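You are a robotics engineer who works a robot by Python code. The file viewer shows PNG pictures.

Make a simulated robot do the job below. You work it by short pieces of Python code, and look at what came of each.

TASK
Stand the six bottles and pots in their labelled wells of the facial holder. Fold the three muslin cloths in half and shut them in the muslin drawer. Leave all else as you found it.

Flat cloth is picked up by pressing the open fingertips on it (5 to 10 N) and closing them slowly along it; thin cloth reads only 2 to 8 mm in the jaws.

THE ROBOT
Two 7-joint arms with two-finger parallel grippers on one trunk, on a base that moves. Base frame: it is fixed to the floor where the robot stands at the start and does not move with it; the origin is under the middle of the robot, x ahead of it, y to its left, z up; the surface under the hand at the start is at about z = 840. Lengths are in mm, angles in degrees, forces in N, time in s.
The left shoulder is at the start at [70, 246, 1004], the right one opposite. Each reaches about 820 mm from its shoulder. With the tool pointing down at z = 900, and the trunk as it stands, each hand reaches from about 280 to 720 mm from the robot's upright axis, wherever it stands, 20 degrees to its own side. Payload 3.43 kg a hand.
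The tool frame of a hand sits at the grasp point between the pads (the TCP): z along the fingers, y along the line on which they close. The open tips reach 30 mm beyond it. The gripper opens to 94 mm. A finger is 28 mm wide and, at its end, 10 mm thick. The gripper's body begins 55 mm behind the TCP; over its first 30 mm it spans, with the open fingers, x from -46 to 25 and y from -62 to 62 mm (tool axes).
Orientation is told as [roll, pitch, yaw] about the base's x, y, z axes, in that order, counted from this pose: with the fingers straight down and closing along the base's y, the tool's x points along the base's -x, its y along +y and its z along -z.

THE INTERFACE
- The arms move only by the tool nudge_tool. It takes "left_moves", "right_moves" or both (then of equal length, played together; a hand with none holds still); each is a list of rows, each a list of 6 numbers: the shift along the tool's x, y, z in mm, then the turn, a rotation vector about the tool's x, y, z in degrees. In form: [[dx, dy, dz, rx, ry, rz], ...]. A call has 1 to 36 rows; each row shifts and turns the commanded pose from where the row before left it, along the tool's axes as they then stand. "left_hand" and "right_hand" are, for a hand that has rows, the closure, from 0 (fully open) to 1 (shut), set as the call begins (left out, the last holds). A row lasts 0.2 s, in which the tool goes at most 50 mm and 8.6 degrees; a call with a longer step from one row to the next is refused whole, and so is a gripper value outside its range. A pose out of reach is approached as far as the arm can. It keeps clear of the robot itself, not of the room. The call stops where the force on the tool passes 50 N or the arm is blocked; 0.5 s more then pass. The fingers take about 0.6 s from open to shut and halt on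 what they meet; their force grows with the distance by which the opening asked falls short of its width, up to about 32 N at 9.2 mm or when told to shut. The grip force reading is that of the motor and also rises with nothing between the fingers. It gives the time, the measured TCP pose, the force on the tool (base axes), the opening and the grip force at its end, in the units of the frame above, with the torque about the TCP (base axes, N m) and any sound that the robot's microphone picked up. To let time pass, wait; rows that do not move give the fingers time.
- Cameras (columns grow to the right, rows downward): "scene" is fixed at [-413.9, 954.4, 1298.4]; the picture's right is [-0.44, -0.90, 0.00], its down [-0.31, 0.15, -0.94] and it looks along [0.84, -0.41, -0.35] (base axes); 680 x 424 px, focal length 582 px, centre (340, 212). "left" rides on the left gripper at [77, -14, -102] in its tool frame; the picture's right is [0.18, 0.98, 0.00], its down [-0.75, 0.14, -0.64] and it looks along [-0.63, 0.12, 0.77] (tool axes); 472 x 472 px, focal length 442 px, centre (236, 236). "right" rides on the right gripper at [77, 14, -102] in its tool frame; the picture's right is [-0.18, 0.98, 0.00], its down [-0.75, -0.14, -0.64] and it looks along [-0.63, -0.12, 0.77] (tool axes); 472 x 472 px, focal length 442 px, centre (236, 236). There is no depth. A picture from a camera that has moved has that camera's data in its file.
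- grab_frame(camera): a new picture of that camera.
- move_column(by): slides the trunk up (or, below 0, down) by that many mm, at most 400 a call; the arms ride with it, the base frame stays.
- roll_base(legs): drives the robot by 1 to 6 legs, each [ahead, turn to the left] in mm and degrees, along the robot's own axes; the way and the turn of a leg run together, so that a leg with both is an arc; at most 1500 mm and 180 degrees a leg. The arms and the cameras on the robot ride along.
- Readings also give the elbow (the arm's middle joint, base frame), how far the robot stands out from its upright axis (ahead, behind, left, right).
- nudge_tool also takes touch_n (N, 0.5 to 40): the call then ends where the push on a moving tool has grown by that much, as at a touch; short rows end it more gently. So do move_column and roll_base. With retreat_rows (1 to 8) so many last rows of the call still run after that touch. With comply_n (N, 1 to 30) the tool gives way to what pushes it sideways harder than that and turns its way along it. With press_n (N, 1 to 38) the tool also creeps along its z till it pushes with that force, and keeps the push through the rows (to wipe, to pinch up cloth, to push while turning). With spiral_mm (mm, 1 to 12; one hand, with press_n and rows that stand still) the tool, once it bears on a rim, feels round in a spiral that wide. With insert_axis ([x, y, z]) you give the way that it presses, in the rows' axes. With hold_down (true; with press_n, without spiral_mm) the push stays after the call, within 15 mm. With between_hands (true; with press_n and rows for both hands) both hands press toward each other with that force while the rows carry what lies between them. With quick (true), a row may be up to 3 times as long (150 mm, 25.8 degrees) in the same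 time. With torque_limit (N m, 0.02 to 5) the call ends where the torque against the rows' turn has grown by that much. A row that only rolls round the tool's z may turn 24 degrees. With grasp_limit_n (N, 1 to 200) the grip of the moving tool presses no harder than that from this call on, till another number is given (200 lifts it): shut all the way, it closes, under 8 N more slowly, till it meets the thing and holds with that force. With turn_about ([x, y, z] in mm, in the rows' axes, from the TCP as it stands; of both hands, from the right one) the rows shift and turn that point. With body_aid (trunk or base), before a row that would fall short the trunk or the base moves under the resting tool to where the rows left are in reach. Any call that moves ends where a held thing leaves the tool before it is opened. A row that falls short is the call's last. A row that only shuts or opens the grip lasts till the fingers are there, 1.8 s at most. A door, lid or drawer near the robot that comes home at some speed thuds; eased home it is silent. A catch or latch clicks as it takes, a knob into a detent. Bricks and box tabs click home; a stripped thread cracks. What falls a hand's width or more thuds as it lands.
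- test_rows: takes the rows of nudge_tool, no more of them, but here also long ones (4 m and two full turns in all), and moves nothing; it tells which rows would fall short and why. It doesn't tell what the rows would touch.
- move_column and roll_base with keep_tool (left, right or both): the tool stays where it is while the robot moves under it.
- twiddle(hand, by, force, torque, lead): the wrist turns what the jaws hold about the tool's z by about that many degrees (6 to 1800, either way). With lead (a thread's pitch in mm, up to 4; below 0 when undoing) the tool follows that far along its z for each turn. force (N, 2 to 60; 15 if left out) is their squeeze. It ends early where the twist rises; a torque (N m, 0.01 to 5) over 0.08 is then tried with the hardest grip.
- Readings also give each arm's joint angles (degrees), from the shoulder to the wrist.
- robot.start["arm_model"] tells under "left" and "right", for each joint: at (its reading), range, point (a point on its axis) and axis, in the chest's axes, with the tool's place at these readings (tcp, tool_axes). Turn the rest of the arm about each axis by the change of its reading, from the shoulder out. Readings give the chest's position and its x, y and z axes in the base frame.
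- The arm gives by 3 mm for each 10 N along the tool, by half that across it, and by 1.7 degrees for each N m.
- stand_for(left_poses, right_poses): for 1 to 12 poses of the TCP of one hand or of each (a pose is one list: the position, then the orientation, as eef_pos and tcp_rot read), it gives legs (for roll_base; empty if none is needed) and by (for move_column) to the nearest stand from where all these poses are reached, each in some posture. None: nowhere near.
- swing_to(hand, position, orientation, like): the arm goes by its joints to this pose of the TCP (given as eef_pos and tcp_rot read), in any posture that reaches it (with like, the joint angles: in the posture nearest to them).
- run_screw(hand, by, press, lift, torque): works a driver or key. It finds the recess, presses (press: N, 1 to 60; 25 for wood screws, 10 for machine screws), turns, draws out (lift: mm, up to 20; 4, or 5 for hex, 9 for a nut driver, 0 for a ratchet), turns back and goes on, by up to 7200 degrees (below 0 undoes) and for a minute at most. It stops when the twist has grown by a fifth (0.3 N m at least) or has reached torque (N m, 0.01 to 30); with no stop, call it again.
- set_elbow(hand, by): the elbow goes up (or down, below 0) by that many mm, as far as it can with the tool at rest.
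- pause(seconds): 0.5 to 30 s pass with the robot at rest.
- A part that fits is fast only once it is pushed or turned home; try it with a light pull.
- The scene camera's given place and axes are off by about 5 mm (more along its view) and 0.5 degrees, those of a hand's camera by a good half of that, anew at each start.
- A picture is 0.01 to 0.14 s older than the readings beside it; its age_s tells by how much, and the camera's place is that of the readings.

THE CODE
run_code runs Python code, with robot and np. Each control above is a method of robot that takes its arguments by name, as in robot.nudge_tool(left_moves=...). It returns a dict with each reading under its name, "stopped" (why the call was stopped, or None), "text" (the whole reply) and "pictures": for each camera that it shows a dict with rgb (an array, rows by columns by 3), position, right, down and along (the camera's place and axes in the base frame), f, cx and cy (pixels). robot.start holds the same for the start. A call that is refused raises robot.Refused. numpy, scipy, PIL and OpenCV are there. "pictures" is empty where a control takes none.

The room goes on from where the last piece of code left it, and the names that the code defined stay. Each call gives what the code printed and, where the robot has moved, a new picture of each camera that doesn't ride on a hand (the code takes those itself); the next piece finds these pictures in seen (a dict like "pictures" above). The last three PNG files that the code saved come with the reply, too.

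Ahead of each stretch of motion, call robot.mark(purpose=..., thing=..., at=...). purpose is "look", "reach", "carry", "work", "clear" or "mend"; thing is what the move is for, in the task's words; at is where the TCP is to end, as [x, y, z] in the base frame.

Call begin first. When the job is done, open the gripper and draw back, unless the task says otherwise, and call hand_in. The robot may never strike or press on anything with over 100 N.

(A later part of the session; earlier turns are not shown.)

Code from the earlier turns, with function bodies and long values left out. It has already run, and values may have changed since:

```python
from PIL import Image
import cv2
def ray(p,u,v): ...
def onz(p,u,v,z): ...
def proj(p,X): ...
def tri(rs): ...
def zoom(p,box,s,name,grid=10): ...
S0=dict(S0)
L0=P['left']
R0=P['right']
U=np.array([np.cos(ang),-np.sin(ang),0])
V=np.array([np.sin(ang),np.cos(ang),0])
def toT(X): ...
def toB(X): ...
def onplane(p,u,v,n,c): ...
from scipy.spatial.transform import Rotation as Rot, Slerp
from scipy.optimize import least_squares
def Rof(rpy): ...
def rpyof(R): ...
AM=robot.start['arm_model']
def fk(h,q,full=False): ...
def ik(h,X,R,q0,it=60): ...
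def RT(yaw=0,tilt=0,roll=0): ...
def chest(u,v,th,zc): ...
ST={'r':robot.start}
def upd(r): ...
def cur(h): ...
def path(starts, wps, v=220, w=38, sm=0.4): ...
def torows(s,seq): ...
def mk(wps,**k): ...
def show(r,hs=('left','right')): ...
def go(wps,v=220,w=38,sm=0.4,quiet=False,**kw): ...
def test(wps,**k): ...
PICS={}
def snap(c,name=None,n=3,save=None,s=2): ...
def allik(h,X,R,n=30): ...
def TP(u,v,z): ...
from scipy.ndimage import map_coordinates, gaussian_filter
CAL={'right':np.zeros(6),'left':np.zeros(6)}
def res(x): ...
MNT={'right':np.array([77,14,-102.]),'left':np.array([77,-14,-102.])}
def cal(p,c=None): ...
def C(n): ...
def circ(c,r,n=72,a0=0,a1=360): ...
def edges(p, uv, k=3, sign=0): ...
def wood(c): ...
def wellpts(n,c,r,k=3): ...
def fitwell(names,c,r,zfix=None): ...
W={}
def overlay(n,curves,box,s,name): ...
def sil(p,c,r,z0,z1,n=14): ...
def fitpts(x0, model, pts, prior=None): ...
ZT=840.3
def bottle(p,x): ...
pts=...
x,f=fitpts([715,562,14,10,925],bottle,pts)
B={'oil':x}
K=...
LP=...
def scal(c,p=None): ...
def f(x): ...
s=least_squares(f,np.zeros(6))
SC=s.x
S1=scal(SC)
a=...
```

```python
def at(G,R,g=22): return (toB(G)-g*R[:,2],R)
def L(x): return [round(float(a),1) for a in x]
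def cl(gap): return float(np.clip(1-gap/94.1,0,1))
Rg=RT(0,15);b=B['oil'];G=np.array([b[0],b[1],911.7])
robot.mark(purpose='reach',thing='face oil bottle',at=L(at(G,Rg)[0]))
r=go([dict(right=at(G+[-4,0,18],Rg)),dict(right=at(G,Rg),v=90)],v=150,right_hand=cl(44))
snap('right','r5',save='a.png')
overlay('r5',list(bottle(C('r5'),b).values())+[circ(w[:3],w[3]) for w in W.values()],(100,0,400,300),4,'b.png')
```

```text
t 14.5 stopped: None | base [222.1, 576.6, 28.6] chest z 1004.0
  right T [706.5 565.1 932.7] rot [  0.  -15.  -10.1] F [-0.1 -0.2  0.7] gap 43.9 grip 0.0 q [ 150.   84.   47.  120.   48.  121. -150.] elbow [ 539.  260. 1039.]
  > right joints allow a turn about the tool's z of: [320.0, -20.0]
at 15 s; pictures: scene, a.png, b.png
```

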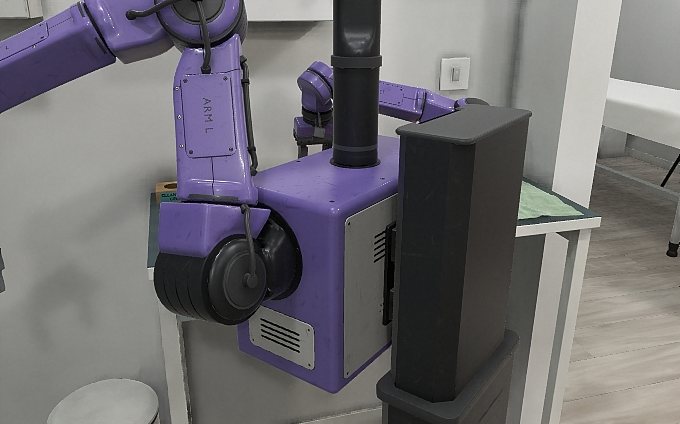

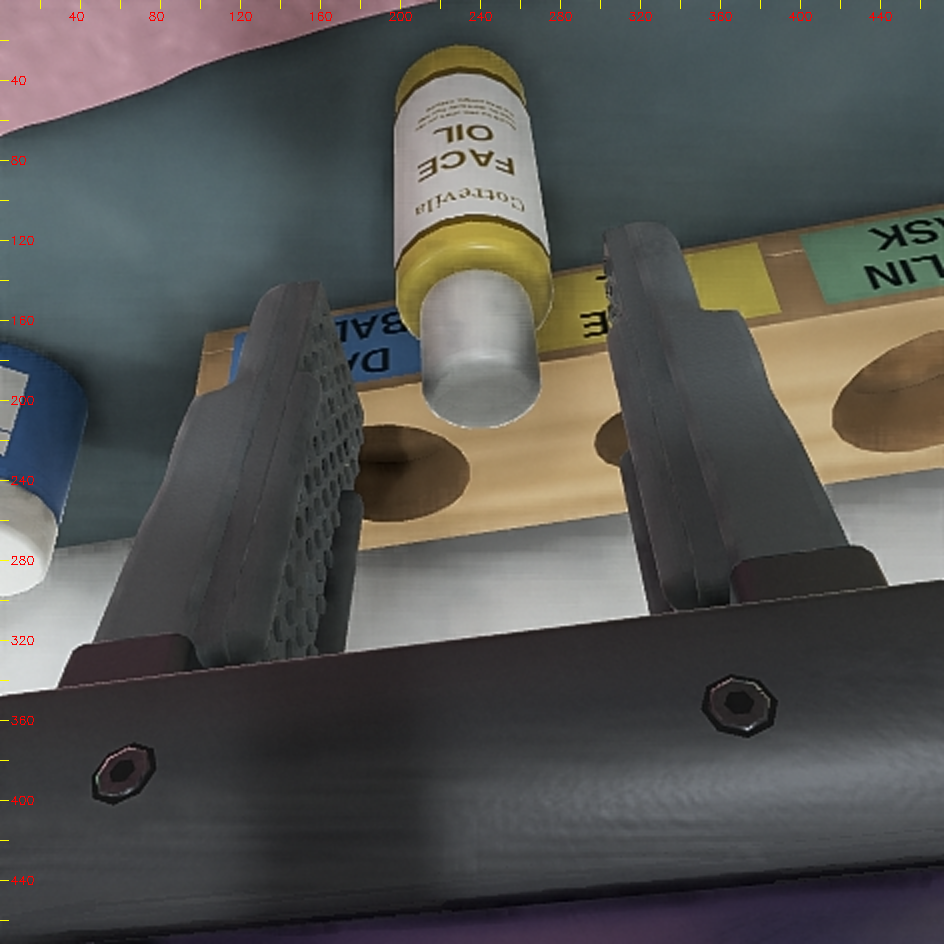

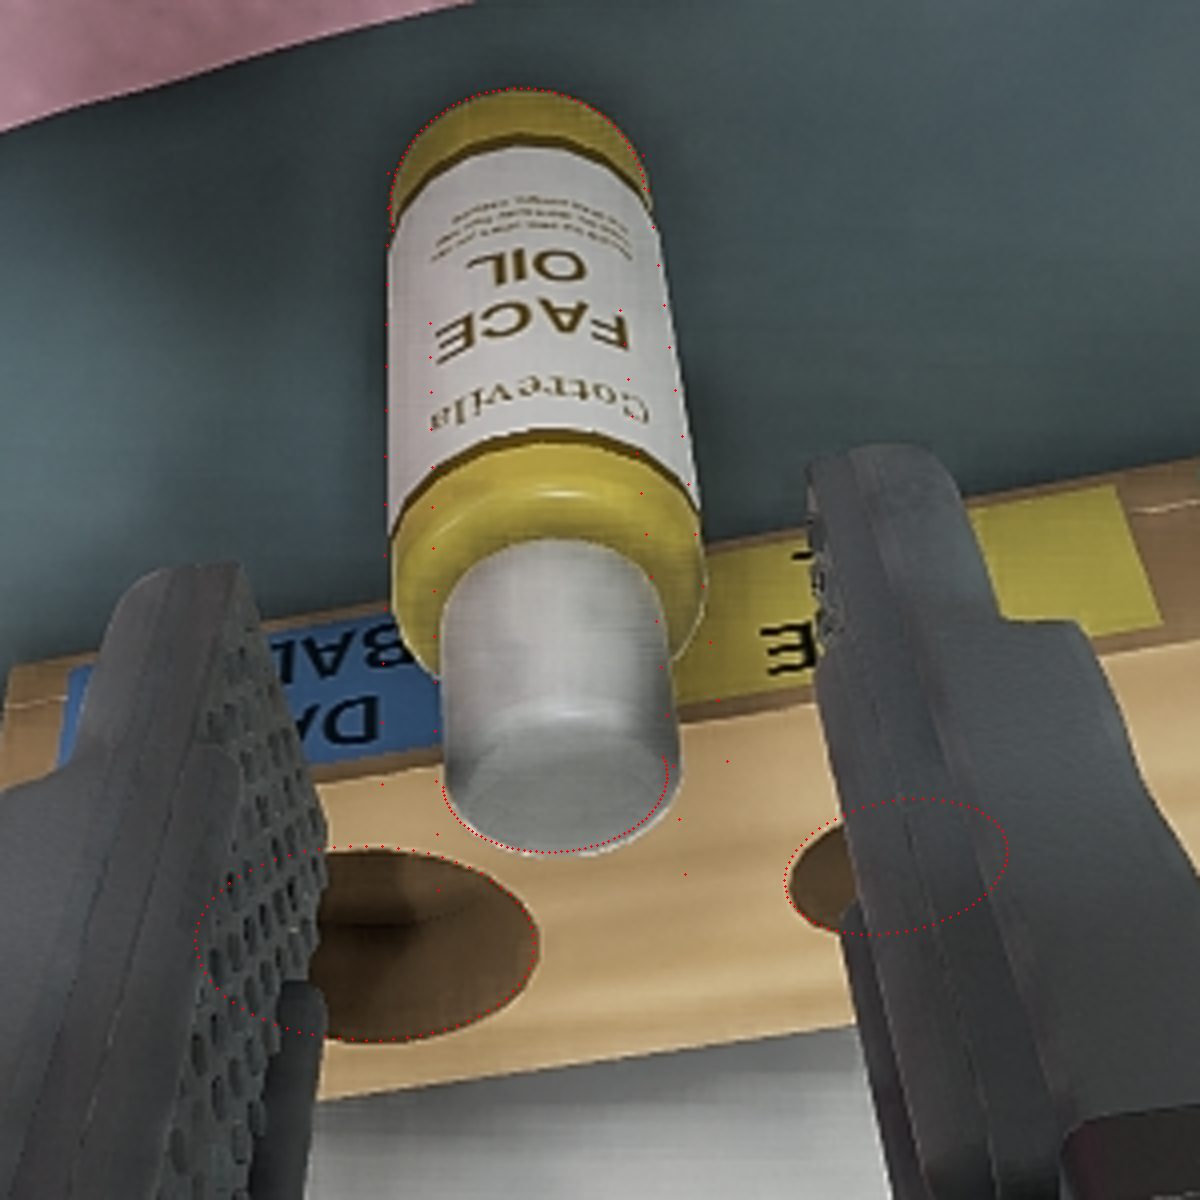

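```python
def grip(h,val,limit=None,n=1):
    kw={h+'_moves':[[0]*6]*n,h+'_hand':val}
    if limit: kw['grasp_limit_n']=limit
    r=upd(robot.nudge_tool(**kw));show(r,[h]);return r
r=grip('right',1.0,16)
snap('right','r6')
tp,tR=cur('right');foot=tR.T@(toB([b[0],b[1],ZT])-tp);print('foot in tool',foot)
def side(names,box,s,name):
    ims=[cv2.resize(np.ascontiguousarray(PICS[n]['rgb'][box[1]:box[3],box[0]:box[2]]),None,fx=s,fy=s,interpolation=cv2.INTER_CUBIC) for n in names]
    Image.fromarray(np.hstack(ims)).save(name)
def flow(a,b,box):
    x0,y0,x1,y1=box;A=cv2.cvtColor(PICS[a]['rgb'],cv2.COLOR_RGB2GRAY).astype(np.float32);Bm=cv2.cvtColor(PICS[b]['rgb'],cv2.COLOR_RGB2GRAY).astype(np.float32)
    m=14;X0=max(0,x0-m);Y0=max(0,y0-m);s=8
    up=lambda I:cv2.resize(I,None,fx=s,fy=s,interpolation=cv2.INTER_CUBIC)
    c=cv2.matchTemplate(up(Bm[Y0:y1+m,X0:x1+m]),up(A[y0:y1,x0:x1]),cv2.TM_CCOEFF_NORMED);_,v,_,l=cv2.minMaxLoc(c)
    return round(l[0]/s+X0-x0,2),round(l[1]/s+Y0-y0,2),round(v,2)
print(flow('r5','r6',(205,30,258,60)),flow('r5','r6',(205,85,265,115)))
side(['r5','r6'],(160,0,320,230),4,'a.png')
```

```text
t 16.1 stopped: None | base [222.1, 576.6, 28.6] chest z 1004.0
  right T [706.9 564.8 933.1] rot [  0.1 -15.  -10.1] F [-0.   0.1  0.4] gap 17.5 grip 14.9 q [ 150.   84.   47.  120.   48.  121. -150.] elbow [ 539.  260. 1039.]
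  > right joints allow a turn about the tool's z of: [320.0, -20.0]
foot in tool [19.05278444  0.28408713 90.96908572]
(0.5, -0.5, 0.97) (-0.88, -0.12, 0.96)
at 16 s; pictures: scene, a.png
```

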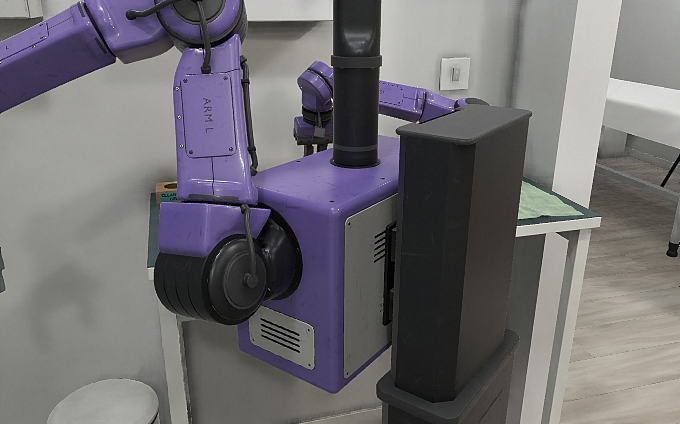

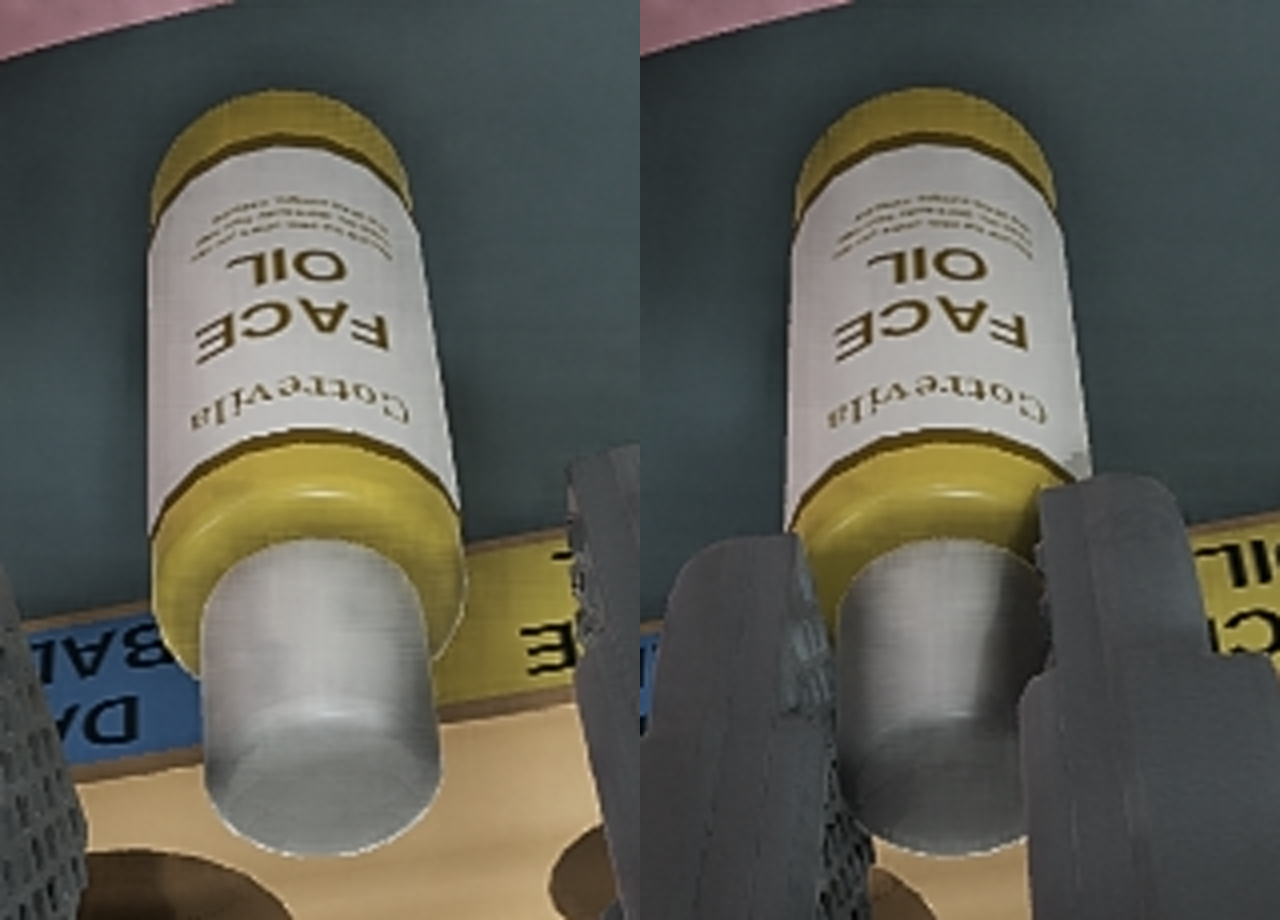

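```python
def ft(F,R,foot): return (toB(F)-R@foot,R)
w=W['oil']
robot.mark(purpose='carry',thing='face oil bottle',at=L(ft([w[0],w[1],846.5],Rg,foot)[0]))
r=go([dict(right=ft([b[0],b[1],862],Rg,foot)),dict(right=ft([b[0]+22,b[1]+9,881],Rg,foot)),dict(right=ft([w[0],w[1],881],Rg,foot)),dict(right=ft([w[0],w[1],875.5],Rg,foot),v=50)],v=120)
snap('right','r7')
print(flow('r5','r7',(205,30,258,60)),flow('r5','r7',(205,75,265,105)))
tp,tR=cur('right');F=toT(tp+tR@foot);print(F)
overlay('r7',[circ(w[:3],w[3]),circ(F+[0,0,.7],13.3)],(160,0,320,230),5,'a.png')
```

```text
t 18.2 stopped: None | base [222.1, 576.6, 28.6] chest z 1004.0
  right T [790.6 598.5 968.3] rot [ -0.2 -15.1 -10.1] F [-0.1  0.2  0.1] gap 17.5 grip 15.7 q [ 142.   66.   51.   96.   60.  110. -154.] elbow [ 565.  318. 1100.]
  > right joints allow a turn about the tool's z of: [340.0, -20.0]
(0.38, -0.5, 0.92) (-0.62, -0.25, 0.9)
[795.87775153 598.43398352 875.5080789 ]
at 18 s; pictures: scene, a.png
```

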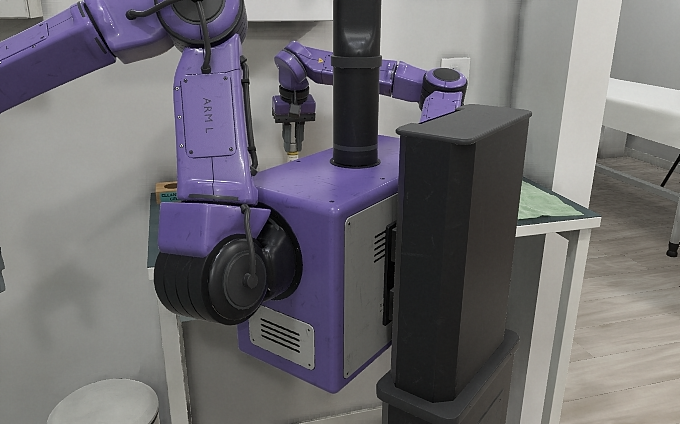

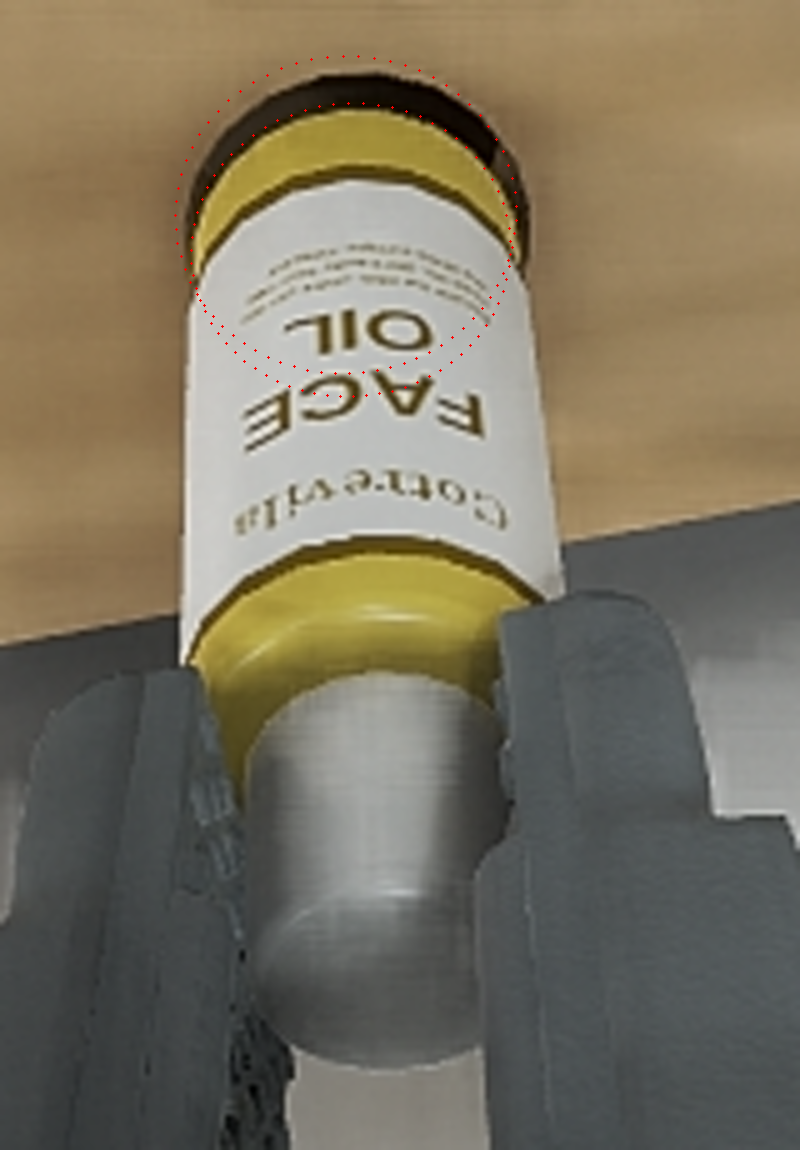

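```python
def arcfit(n,c,r,a0=105,a1=255,ks=(4,2),free_r=False,cond=None):
    p=C(n);x=np.array([c[0],c[1],r],float)
    for k in ks:
        e,nn,g,A,Bq=edges(p,proj(p,circ([x[0],x[1],c[2]],x[2],40,a0,a1)),k);ok=g>5
        if cond: ok&=cond(A,Bq)
        X=np.array([toT(onz(p,*q,c[2]))[:2] for q in e[ok]])
        s=least_squares(lambda y:np.r_[np.linalg.norm(X-y[:2],axis=1)-y[2],(y[2]-r)*(0.01 if free_r else 100)],x,loss='soft_l1',f_scale=0.15);x=s.x
    return x.round(2),int(ok.sum()),round(float(np.median(np.abs(s.fun))),2)
wf=arcfit('r7',[w[0]+1.3,w[1]+.7,870.3],14.5,ks=(2,1.5));ff=arcfit('r7',[F[0]+.4,F[1],F[2]+.7],13.3,ks=(2,1.5));print(wf,ff)
print(arcfit('r7',[w[0]+1.3,w[1]+.7,870.3],14.5,95,265,ks=(2,1.5),free_r=True),arcfit('r7',[F[0]+.4,F[1],F[2]+.7],13.3,95,265,ks=(2,1.5),free_r=True))
overlay('r7',[circ([*wf[0][:2],870.3],14.5),circ([*ff[0][:2],F[2]+.7],13.3)],(185,0,280,80),10,'a.png')
```

```text
(array([797.85, 598.76,  14.5 ]), 40, 0.09) (array([796.33, 598.7 ,  13.3 ]), 40, 0.06)
(array([798.3 , 598.76,  14.87]), 38, 0.05) (array([796.73, 598.7 ,  13.63]), 40, 0.03)
at 18 s; pictures: a.png
```

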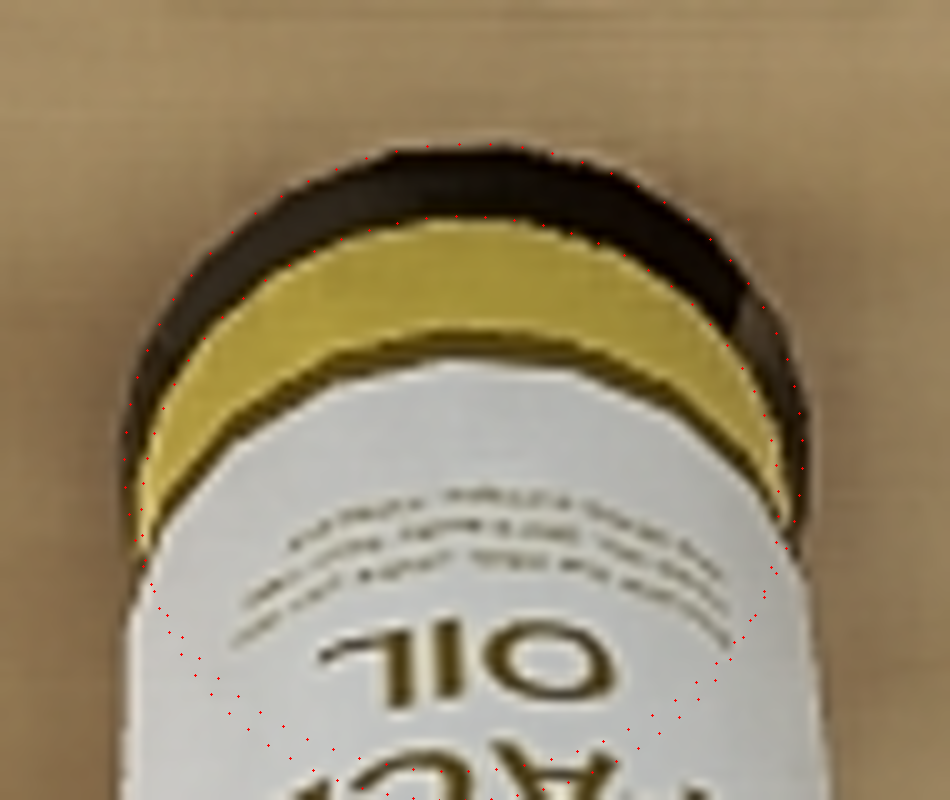

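```python
def rel(h,d,R=None):
    p,R0_=cur(h);return (p+toB(d),R0_ if R is None else R)
r=go([dict(right=rel('right',[1.2,0.05,-1.5]),v=15),dict(right=rel('right',[1.2,0.05,-31.5]),v=25)],sm=0.2,touch_n=4)
tp,tR=cur('right');print(toT(tp+tR@foot));snap('right','r8',save='a.png')
```

```text
t 20.6 stopped: stopped in row 8 (right hand): the force on the tool changed by as much as was asked; the commanded pose now lies on the row's line, as far along as the tool got | base [222.1, 576.6, 28.6] chest z 1003.9
  right T [791.9 598.9 940.7] rot [ -0.2 -15.2 -10.1] F [-0.2 -0.   0.2] gap 17.5 grip 15.4 q [ 139.   68.   50.   98.   60.  106. -151.] elbow [ 567.  315. 1090.]
  > right joints allow a turn about the tool's z of: [330.0, -20.0]
  > stopped in row 8 (right hand): the force on the tool changed by as much as was asked; the commanded pose now lies on the row's line, as far along as the tool got
[797.38300031 598.87614784 847.91747576]
at 21 s; pictures: scene, a.png
```

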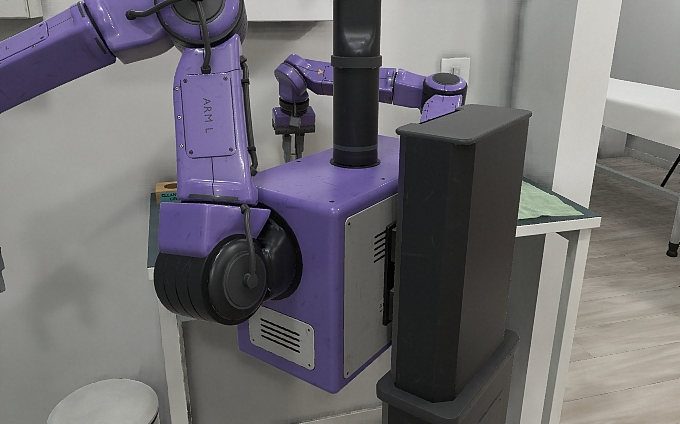

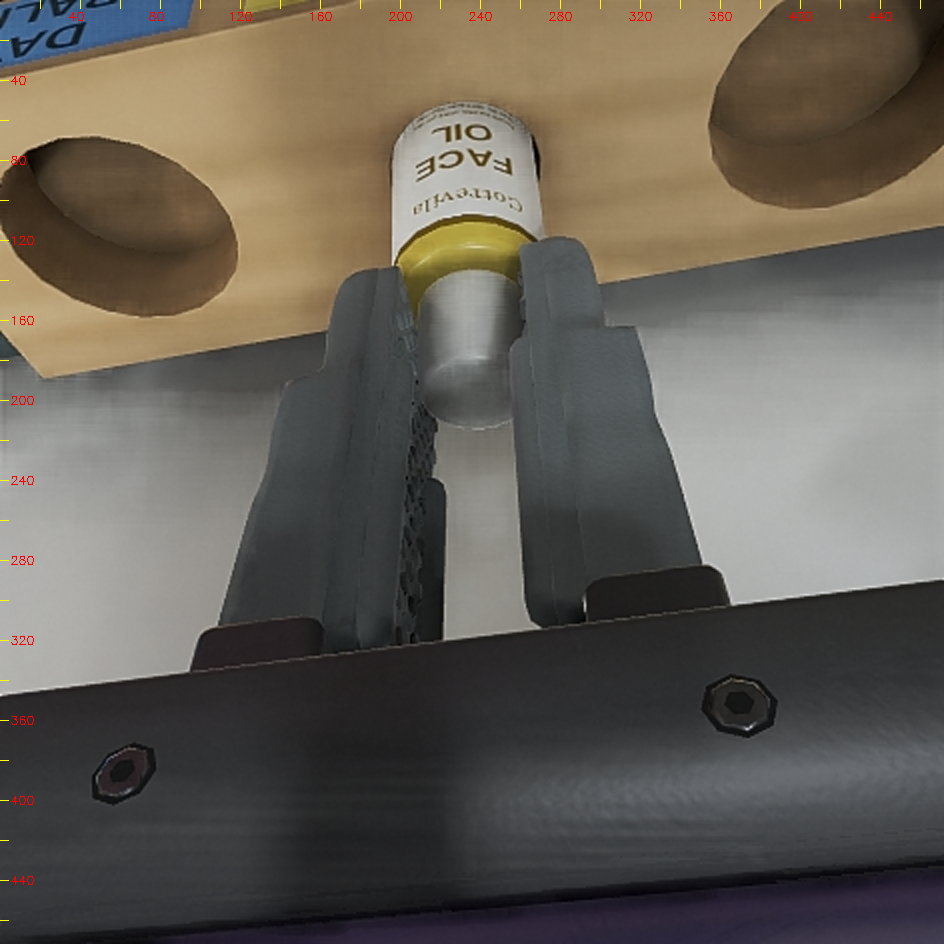

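```python
robot.mark(purpose='clear',thing='face oil bottle',at=L(cur('right')[0]))
r=grip('right',cl(66))
robot.mark(purpose='reach',thing='day balm pot',at=L(TP(735,422,960)))
r=go([dict(right=rel('right',[-12,0,36])),dict(right=(TP(735,422,960),Rg))],v=190)
snap('right','r9',save='a.png')
```

```text
t 21.1 stopped: None | base [222.1, 576.6, 28.6] chest z 1004.0
  right T [791.6 597.6 940.4] rot [ -0.2 -15.2 -10.1] F [-0.1 -0.1 -0.3] gap 65.5 grip 0.0 q [ 139.   68.   50.   98.   60.  106. -151.] elbow [ 567.  314. 1089.]
  > right joints allow a turn about the tool's z of: [330.0, -20.0]
t 22.8 stopped: None | base [222.1, 576.6, 28.6] chest z 1004.0
  right T [755.1 499.3 967.3] rot [ -0.1 -14.8 -10. ] F [0.2 0.2 0.7] gap 65.5 grip 0.0 q [ 161.   90.   43.  110.   37.  132. -173.] elbow [ 529.  247. 1018.]
  > right hand out of reach, approached as far as the arm can: row 5 (row 5: joint 1, 7 at its end (1 is at the shoulder); short by 7.0 mm and 0.0 degrees)
  > right joints allow a turn about the tool's z of: [340.0, 0.0]
at 23 s; pictures: scene, a.png
```

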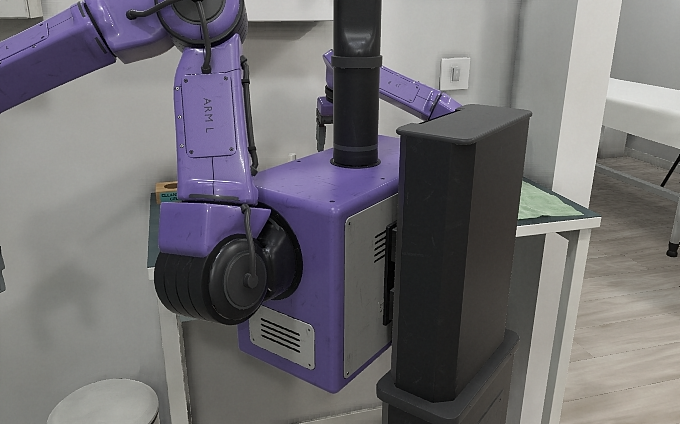

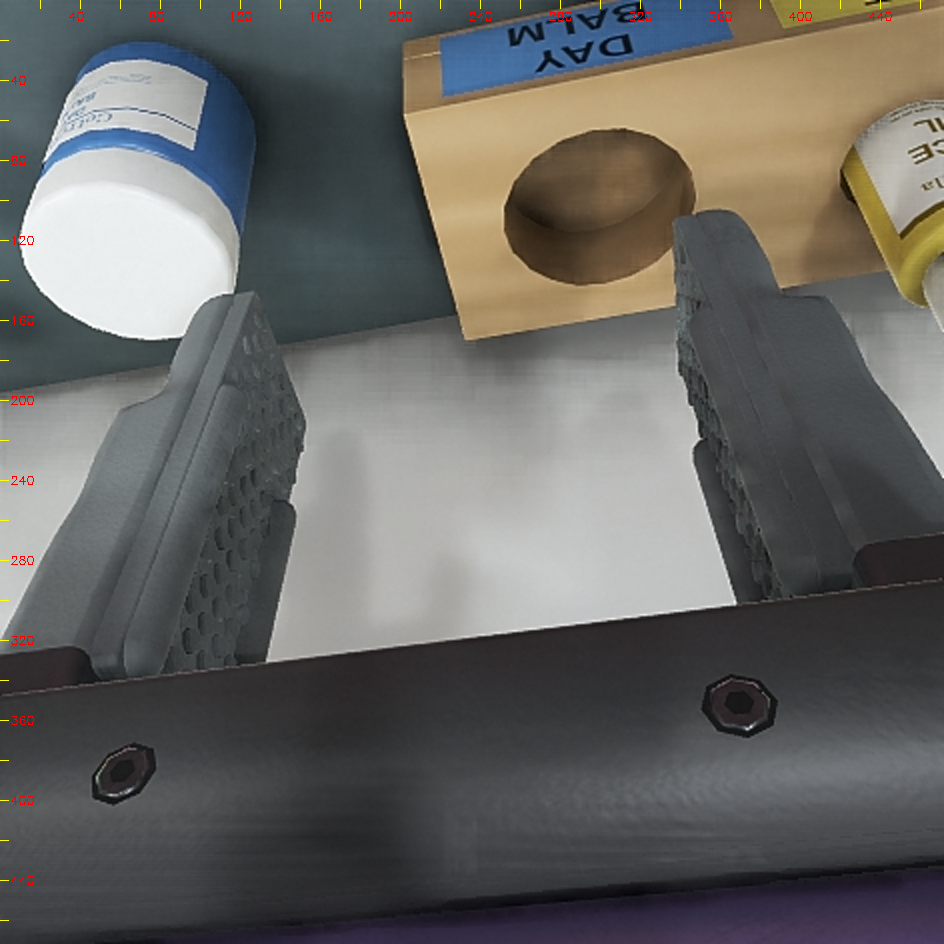

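```python
def chestpose(dz=0):
    r=ST['r'];return np.array(r['chest position'])+[0,0,dz],np.array(r['chest axes']).T
def follow(h,q,seq,c,Rc,wt=np.ones(7),k=0.0,sub=4):
    q=np.array(q,float);rg=np.array(AM[h]['range']);mid=rg.mean(1);half=(rg[:,1]-rg[:,0])/2;out=[]
    for X,R in seq:
        X=Rc.T@(X-c);R=Rc.T@R
        for i in range(sub+3):
            x,r,pts,axs=fk(h,q,True);e=np.r_[X-x,200*Rot.from_matrix(R@r.T).as_rotvec()]/max(1,sub-i)
            J=np.vstack([np.cross(axs,x-pts).T,200*axs.T])*wt
            Jp=J.T@np.linalg.inv(J@J.T+25*np.eye(6));dq=wt*(Jp@e+(np.eye(7)-Jp@J)@(-k*((q-mid)/half)**3))
            q=np.clip(q+np.degrees(dq),rg[:,0],rg[:,1])
        x,r,pts,axs=fk(h,q,True);out.append((q.copy(),toT(c+Rc@pts[3]),np.linalg.norm(X-x)))
    return out
c,Rc=chestpose()
hist=[((552.4,972.2,961.1),RT(38.4,0),[122,-2,61,55,99,106,-167]),((654.3,770,984.6),RT(0,25),[147,34,48,105,79,94,-115]),((669.1,562.1,972.6),RT(0,25),[166,87,41,131,38,130,-150]),((706.5,565.1,932.7),Rg,[150,84,47,120,48,121,-150]),((790.6,598.5,968.3),Rg,[142,66,51,96,60,110,-154]),((755.1,499.3,967.3),Rg,[161,90,43,110,37,132,-173])]
for a,bb in zip(hist[:-1],hist[1:]):
    seq=path({'r':(toB(a[0]),a[1])},[dict(r=(toB(bb[0]),bb[1]))])['r']
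    print(bb[2],[follow('right',a[2],seq,c,Rc,k=k)[-1][0].round().astype(int).tolist() for k in(0,0.02)])
zoom(PICS['r9'],(0,0,150,180),6,'a.png')
```

```text
[147, 34, 48, 105, 79, 94, -115] [[148, 34, 47, 105, 80, 93, -115], [143, 36, 52, 105, 74, 98, -116]]
[166, 87, 41, 131, 38, 130, -150] [[170, 86, 36, 131, 39, 129, -149], [169, 86, 38, 131, 39, 130, -149]]
[150, 84, 47, 120, 48, 121, -150] [[158, 83, 38, 120, 50, 119, -149], [151, 84, 47, 120, 48, 120, -150]]
[142, 66, 51, 96, 60, 110, -154] [[142, 66, 51, 96, 60, 110, -154], [140, 67, 53, 96, 59, 111, -154]]
[161, 90, 43, 110, 37, 132, -173] [[159, 90, 45, 110, 37, 132, -172], [153, 90, 51, 110, 37, 132, -172]]
at 23 s; pictures: a.png
```

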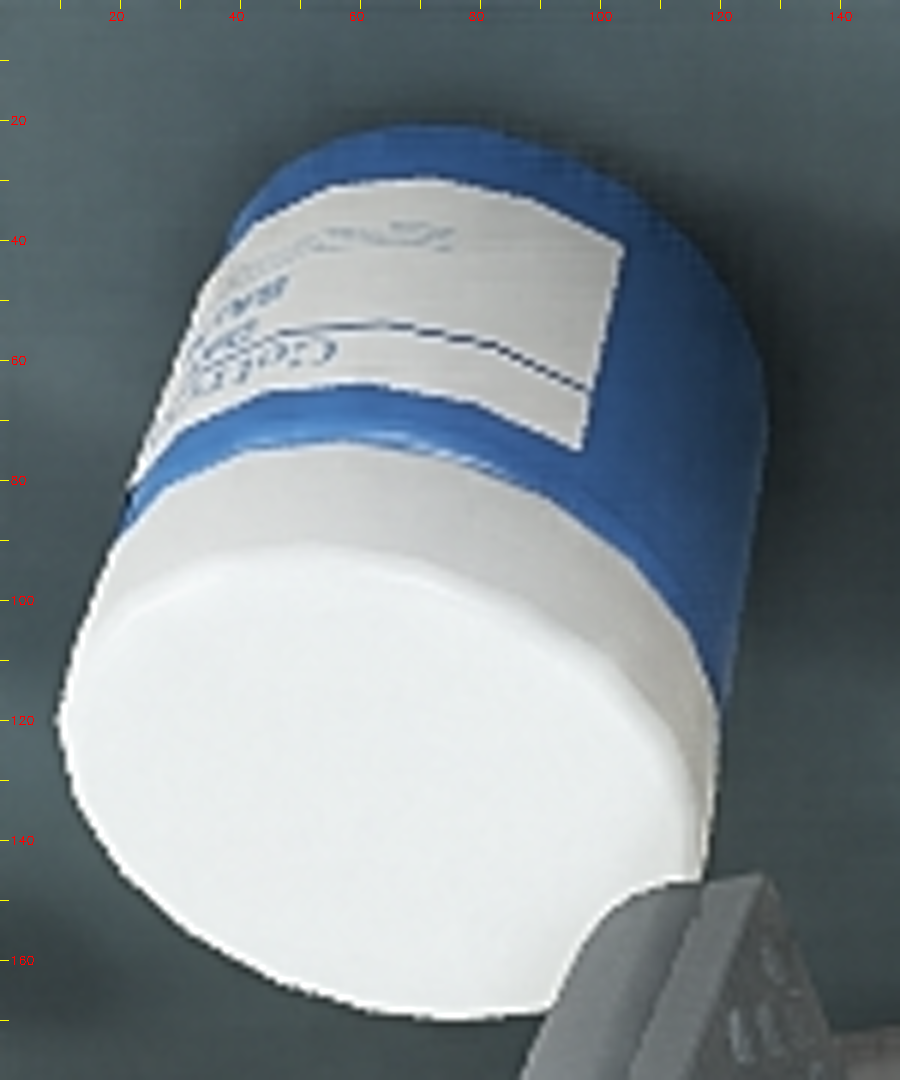

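```python
def bottle(p,x):
    u,v,r,rc,zt=x[:5];a=sil(p,(u,v),r,835,zt);b=sil(p,(u,v),rc,860,zt+10)
    return dict(bR=a[0],bL=a[1],cR=b[0],cL=b[1],foot=circ((u,v,ZT+0.7),r-0.3,90,40,320),top=circ((u,v,zt-0.5),rc-0.5,90,-150,150))
pts=[('r9','foot',q) for q in[(72,21),(90,24.5),(55,24),(106,34),(120,49)]]+[('r9','bR',(33,49)),('r9','bR',(22,79.5)),('r9','bL',(127,78)),('r9','bL',(122,110)),('r9','cR',(17,95)),('r9','cR',(12,109)),('r9','cL',(119.8,122)),('r9','cL',(118,140))]+[('r9','top',q) for q in[(12,133),(26,151),(48,164.5),(74,170),(90,168.5)]]
x,f=fitpts([771,422,21.5,21,892],bottle,pts);print(x.round(1),f.round(1));B['balm']=x
print(fitwell(['r9'],[797,526.4,870.3],23,870.3),fitwell(['r8'],[797,526.4,870.3],23,870.3),fitwell(['r8'],[796,670.4,870.3],25,870.3),fitwell(['r4','r5','r8','r9'],[797,526.4,870.3],23))
def simseq(dz,legs,q=None,start=None,h='right',k=0.01,verbose=True):
    q=ST['r'][h+'_joint angles'] if q is None else q;s=cur(h) if start is None else start
    for d in np.linspace(0,dz,6)[1:]: q=follow(h,q,[s],*chestpose(d),k=k)[-1][0]
    c,Rc=chestpose(dz)
    for nm,ws in legs:
        seq=path({'r':s},[dict(r=w_) for w_ in ws])['r'];o=follow(h,q,seq,c,Rc,k=k);q=o[-1][0];s=seq[-1];Q=np.array([a[0] for a in o]);E=np.array([a[1] for a in o])
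        rg=np.array(AM[h]['range']);m=np.minimum(Q-rg[:,0],rg[:,1]-Q).min(0)
        print(f'  {nm:8s}',q.round().astype(int),'min margin j%d %.0f'%(m.argmin()+1,m.min()),'elbow z %.0f..%.0f'%(E[:,2].min(),E[:,2].max()),'end',E[-1].round(),'err %.1f'%max(a[2] for a in o),'dq %.0f'%(np.abs(np.diff(Q,axis=0)).max() if len(Q)>1 else 0))
    return q
def job(nm,pk,wl,z,yp,yw,t):
    Rp=RT(yp,t);Rw=RT(yw,t)
    return [(nm+' pk',[(TP(700,pk[1]+30,z+40),Rp),(TP(pk[0]-5,pk[1],z),Rp)]),(nm+' pl',[(TP(pk[0]-5,pk[1],z+20),Rp),(TP(690,pk[1]+60,z+40),Rp),(TP(700,wl-40,z+40),Rw),(TP(790,wl,z+40),Rw),(TP(790,wl,z+6),Rw)])]
for dz in(0,130):
    print('dz',dz)
    simseq(dz,job('balm',(771,422),526,903,-15,-15,15)+job('kao',(772,142),670,905,-25,0,15)+job('peel',(770,330),742,950,-20,0,25)+job('mist',(765,239),814,960,-25,0,25)+job('gel',(766,49),886,965,-30,0,25))
```

```text
[772.5 422.6  22.4  22.1 894.3] [ 0.4  0.4  0.2 -0.5 -0.8  0.8 -0.   0.6  0.3 -0.3 -0.7 -0.  -1.2  0.1
 -0.3  0.1  0.1  0.1]
(array([798.3, 526.7, 870.3,  23. ]), {'r9': 67}, 0.12) (array([798.6, 526.8, 870.3,  23.2]), {'r8': 65}, 0.13) (array([797.3, 670.5, 870.3,  24.8]), {'r8': 40}, 0.09) (array([799. , 526.5, 869.5,  23.2]), {'r4': 72, 'r5': 42, 'r8': 65, 'r9': 67}, 0.23)
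dz 0
  balm pk  [ 139  104   61  112   24  133 -169] min margin j7 0 elbow z 959..1009 end [492. 220. 961.] err 0.0 dq 9
  balm pl  [ 127   83   64  104   43  118 -147] min margin j7 2 elbow z 966..1034 end [ 550.  270. 1032.] err 0.0 dq 8
  kao pk   [  62  125  112   86   72   91 -172] min margin j7 0 elbow z 967..1081 end [ 387.  182. 1081.] err 0.1 dq 10
  kao pl   [  78   58  120   93   21  132 -162] min margin j3 0 elbow z 982..1120 end [608. 383. 982.] err 29.7 dq 20
  peel pk  [  89  115  111  114   39  115 -163] min margin j7 8 elbow z 986..1021 end [ 424.  182. 1016.] err 0.0 dq 8
  peel pl  [  90   47  110   87   17  130 -156] min margin j7 8 elbow z 1012..1030 end [ 618.  439. 1015.] err 0.0 dq 10
  mist pk  [  90  122  111  106   40  114 -172] min margin j7 0 elbow z 998..1024 end [ 389.  172. 1015.] err 0.0 dq 8
  mist pl  [  92   32  111   72   12  130 -158] min margin j7 0 elbow z 1009..1041 end [ 612.  515. 1022.] err 0.0 dq 16
  gel pk   [  54  131  114   74   82   81 -172] min margin j7 0 elbow z 999..1112 end [ 372.  190. 1112.] err 0.0 dq 8
  gel pl   [  96   16  108   50   14  123 -157] min margin j2 0 elbow z 1009..1150 end [ 582.  593. 1041.] err 98.6 dq 38
dz 130
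  balm pk  [ 134  110   47  113   30  106 -152] min margin j7 14 elbow z 1056..1091 end [ 469.  211. 1065.] err 0.0 dq 6
  balm pl  [ 124   83   47  106   49   91 -129] min margin j4 18 elbow z 1069..1149 end [ 550.  269. 1149.] err 0.0 dq 8
  kao pk   [  94  122   81   87   56   85 -172] min margin j7 0 elbow z 1068..1142 end [ 388.  172. 1121.] err 0.0 dq 9
  kao pl   [  84   63   91   95   43   98 -137] min margin j7 0 elbow z 1118..1152 end [ 603.  365. 1118.] err 0.0 dq 10
  peel pk  [  91  119   87  118   40   90 -146] min margin j4 13 elbow z 1121..1133 end [ 407.  176. 1130.] err 0.0 dq 8
  peel pl  [  88   52   91   92   32  103 -132] min margin j4 7 elbow z 1128..1141 end [ 616.  420. 1128.] err 0.0 dq 9
  mist pk  [  95  126   87  111   42   90 -156] min margin j4 15 elbow z 1120..1138 end [ 368.  168. 1120.] err 0.0 dq 8
  mist pl  [  89   37   92   78   31  105 -134] min margin j4 8 elbow z 1124..1145 end [ 616.  492. 1130.] err 0.0 dq 10
  gel pk   [  80  127   92   80   66   73 -172] min margin j7 0 elbow z 1118..1161 end [ 366.  169. 1161.] err 0.0 dq 9
  gel pl   [  83   20  106   58   18  110 -143] min margin j7 0 elbow z 1097..1213 end [ 593.  573. 1107.] err 0.0 dq 12
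at 23 s; pictures: none, as the robot has not moved
```

```python
def ok(wps,**k):
    t=robot.test_rows(**mk(wps,**k))['text']
    if 'every row is in reach' not in t: print('TEST:',t);return False
    return True
def sgo(wps,v=220,w=38,sm=0.4,**kw):
    if not ok(wps,v=v,w=w,sm=sm): raise RuntimeError('short')
    return go(wps,v=v,w=w,sm=sm,**kw)
b=B['balm'];Rg=RT(-15,15);G=np.array([b[0],b[1],888.5])
robot.mark(purpose='reach',thing='day balm pot',at=L(at(G,Rg,15)[0]))
r=upd(robot.move_column(by=130,keep_tool='right'));show(r)
r=sgo([dict(right=at(G+[-4,2,38],Rg,15)),dict(right=at(G,Rg,15),v=90)],v=150)
snap('right','r10',save='a.png')
overlay('r10',list(bottle(C('r10'),b).values()),(130,30,350,300),4,'b.png')
```

```text
t 25.3 stopped: None | base [222.1, 576.6, 28.6] chest z 1134.0
  left T [ 139.1 1142.6 1104.5] rot [ 0.   0.1 28.2] F [-0.3  0.4  0.3] gap 94.1 grip 0.0 q [170. -20. -42. 121.  46. -78. -29.] elbow [ 126.  826. 1405.]
  right T [754.9 499.5 966.2] rot [ -0.2 -14.8 -10. ] F [ 0.2 -0.1 -0.1] gap 65.5 grip 0.0 q [ 159.  103.   30.  116.   31.  117. -163.] elbow [ 510.  237. 1079.]
t 27.1 stopped: None | base [222.1, 576.6, 28.6] chest z 1134.8
  right T [768.4 423.6 903.8] rot [ -0.3 -14.7 -25. ] F [-0.6  0.4  0.6] gap 65.5 grip 0.1 q [ 145.  113.   39.  112.   24.  112. -157.] elbow [ 470.  220. 1043.]
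  > right joints allow a turn about the tool's z of: [350.0, -20.0]
at 27 s; pictures: scene, a.png, b.png
```

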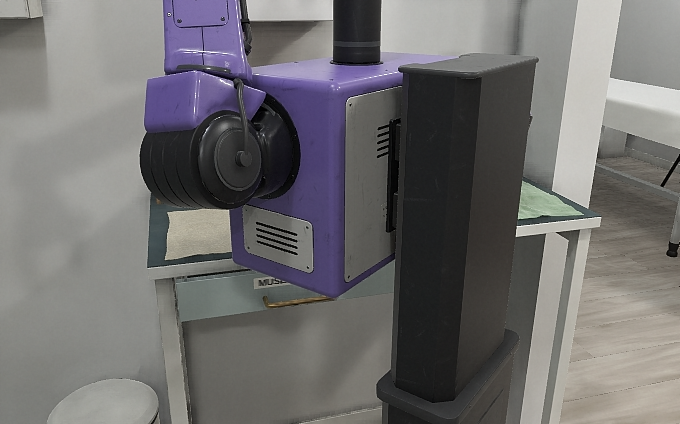

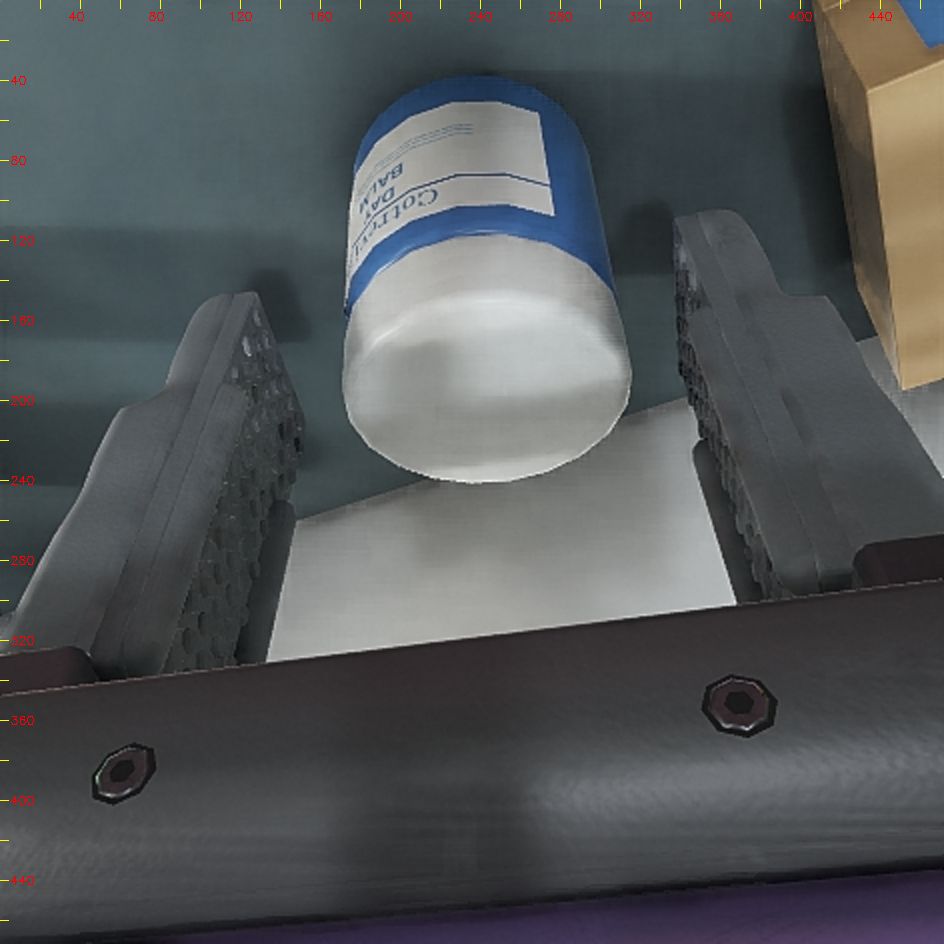

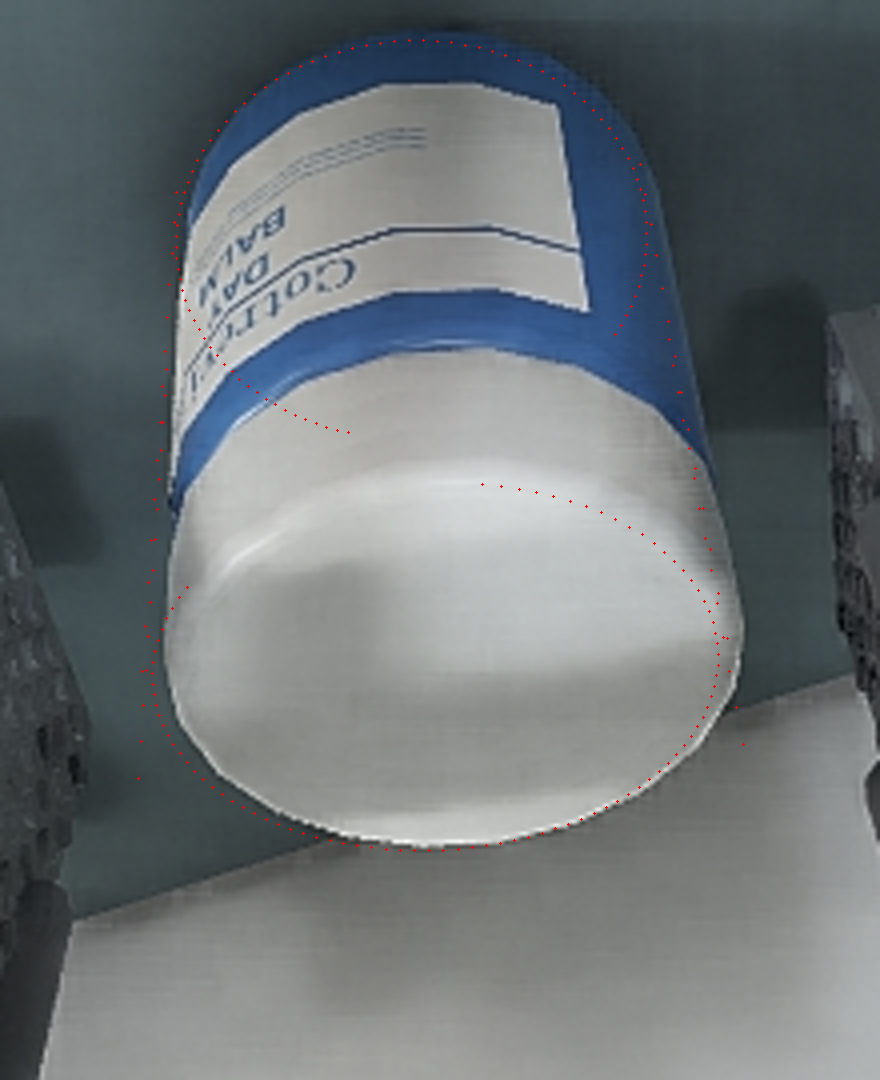

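```python
r=grip('right',1.0,18);snap('right','r11')
tp,tR=cur('right');foot=tR.T@(toB([b[0]-0.7,b[1],ZT])-tp);print(foot);foot[1]=0.0
w=np.array([798.4,526.7,870.3,23.1]);W['balm']=w
robot.mark(purpose='carry',thing='day balm pot',at=L(ft([w[0],w[1],847],Rg,foot)[0]))
r=sgo([dict(right=ft([b[0],b[1],868],Rg,foot)),dict(right=ft([b[0]+4,b[1]+16,882],Rg,foot)),dict(right=ft([w[0],w[1],881],Rg,foot)),dict(right=ft([w[0],w[1],875.5],Rg,foot),v=50)],v=120)
snap('right','r12')
print(flow('r10','r11',(200,55,275,105)),flow('r11','r12',(200,55,275,105)))
tp,tR=cur('right');F=toT(tp+tR@foot);print(F)
overlay('r12',[circ(w[:3],w[3]),circ(F+[0,0,.7],22)],(140,10,340,250),5,'a.png')
```

```text
t 28.5 stopped: None | base [222.1, 576.6, 28.6] chest z 1134.8
  right T [768.4 423.8 904.1] rot [ -0.3 -14.9 -25. ] F [-0.3  0.5  0.7] gap 43.0 grip 15.8 q [ 145.  113.   39.  113.   24.  112. -157.] elbow [ 470.  220. 1043.]
  > right joints allow a turn about the tool's z of: [350.0, -20.0]
[1.30049952e+01 2.99374127e-03 6.25603263e+01]
t 30.7 stopped: None | base [222.1, 576.6, 28.6] chest z 1133.6
  right T [795.6 526.9 940. ] rot [  0.2 -14.9 -25.2] F [-0.4  0.3 -0.1] gap 43.0 grip 15.8 q [ 144.   80.   30.  105.   54.   92. -131.] elbow [ 550.  273. 1171.]
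  > right joints allow a turn about the tool's z of: [300.0, -40.0]
(-4.38, 1.62, 0.82) (0.0, 0.0, 0.85)
[799.0380678  526.23330228 876.19955474]
at 31 s; pictures: scene, a.png
```

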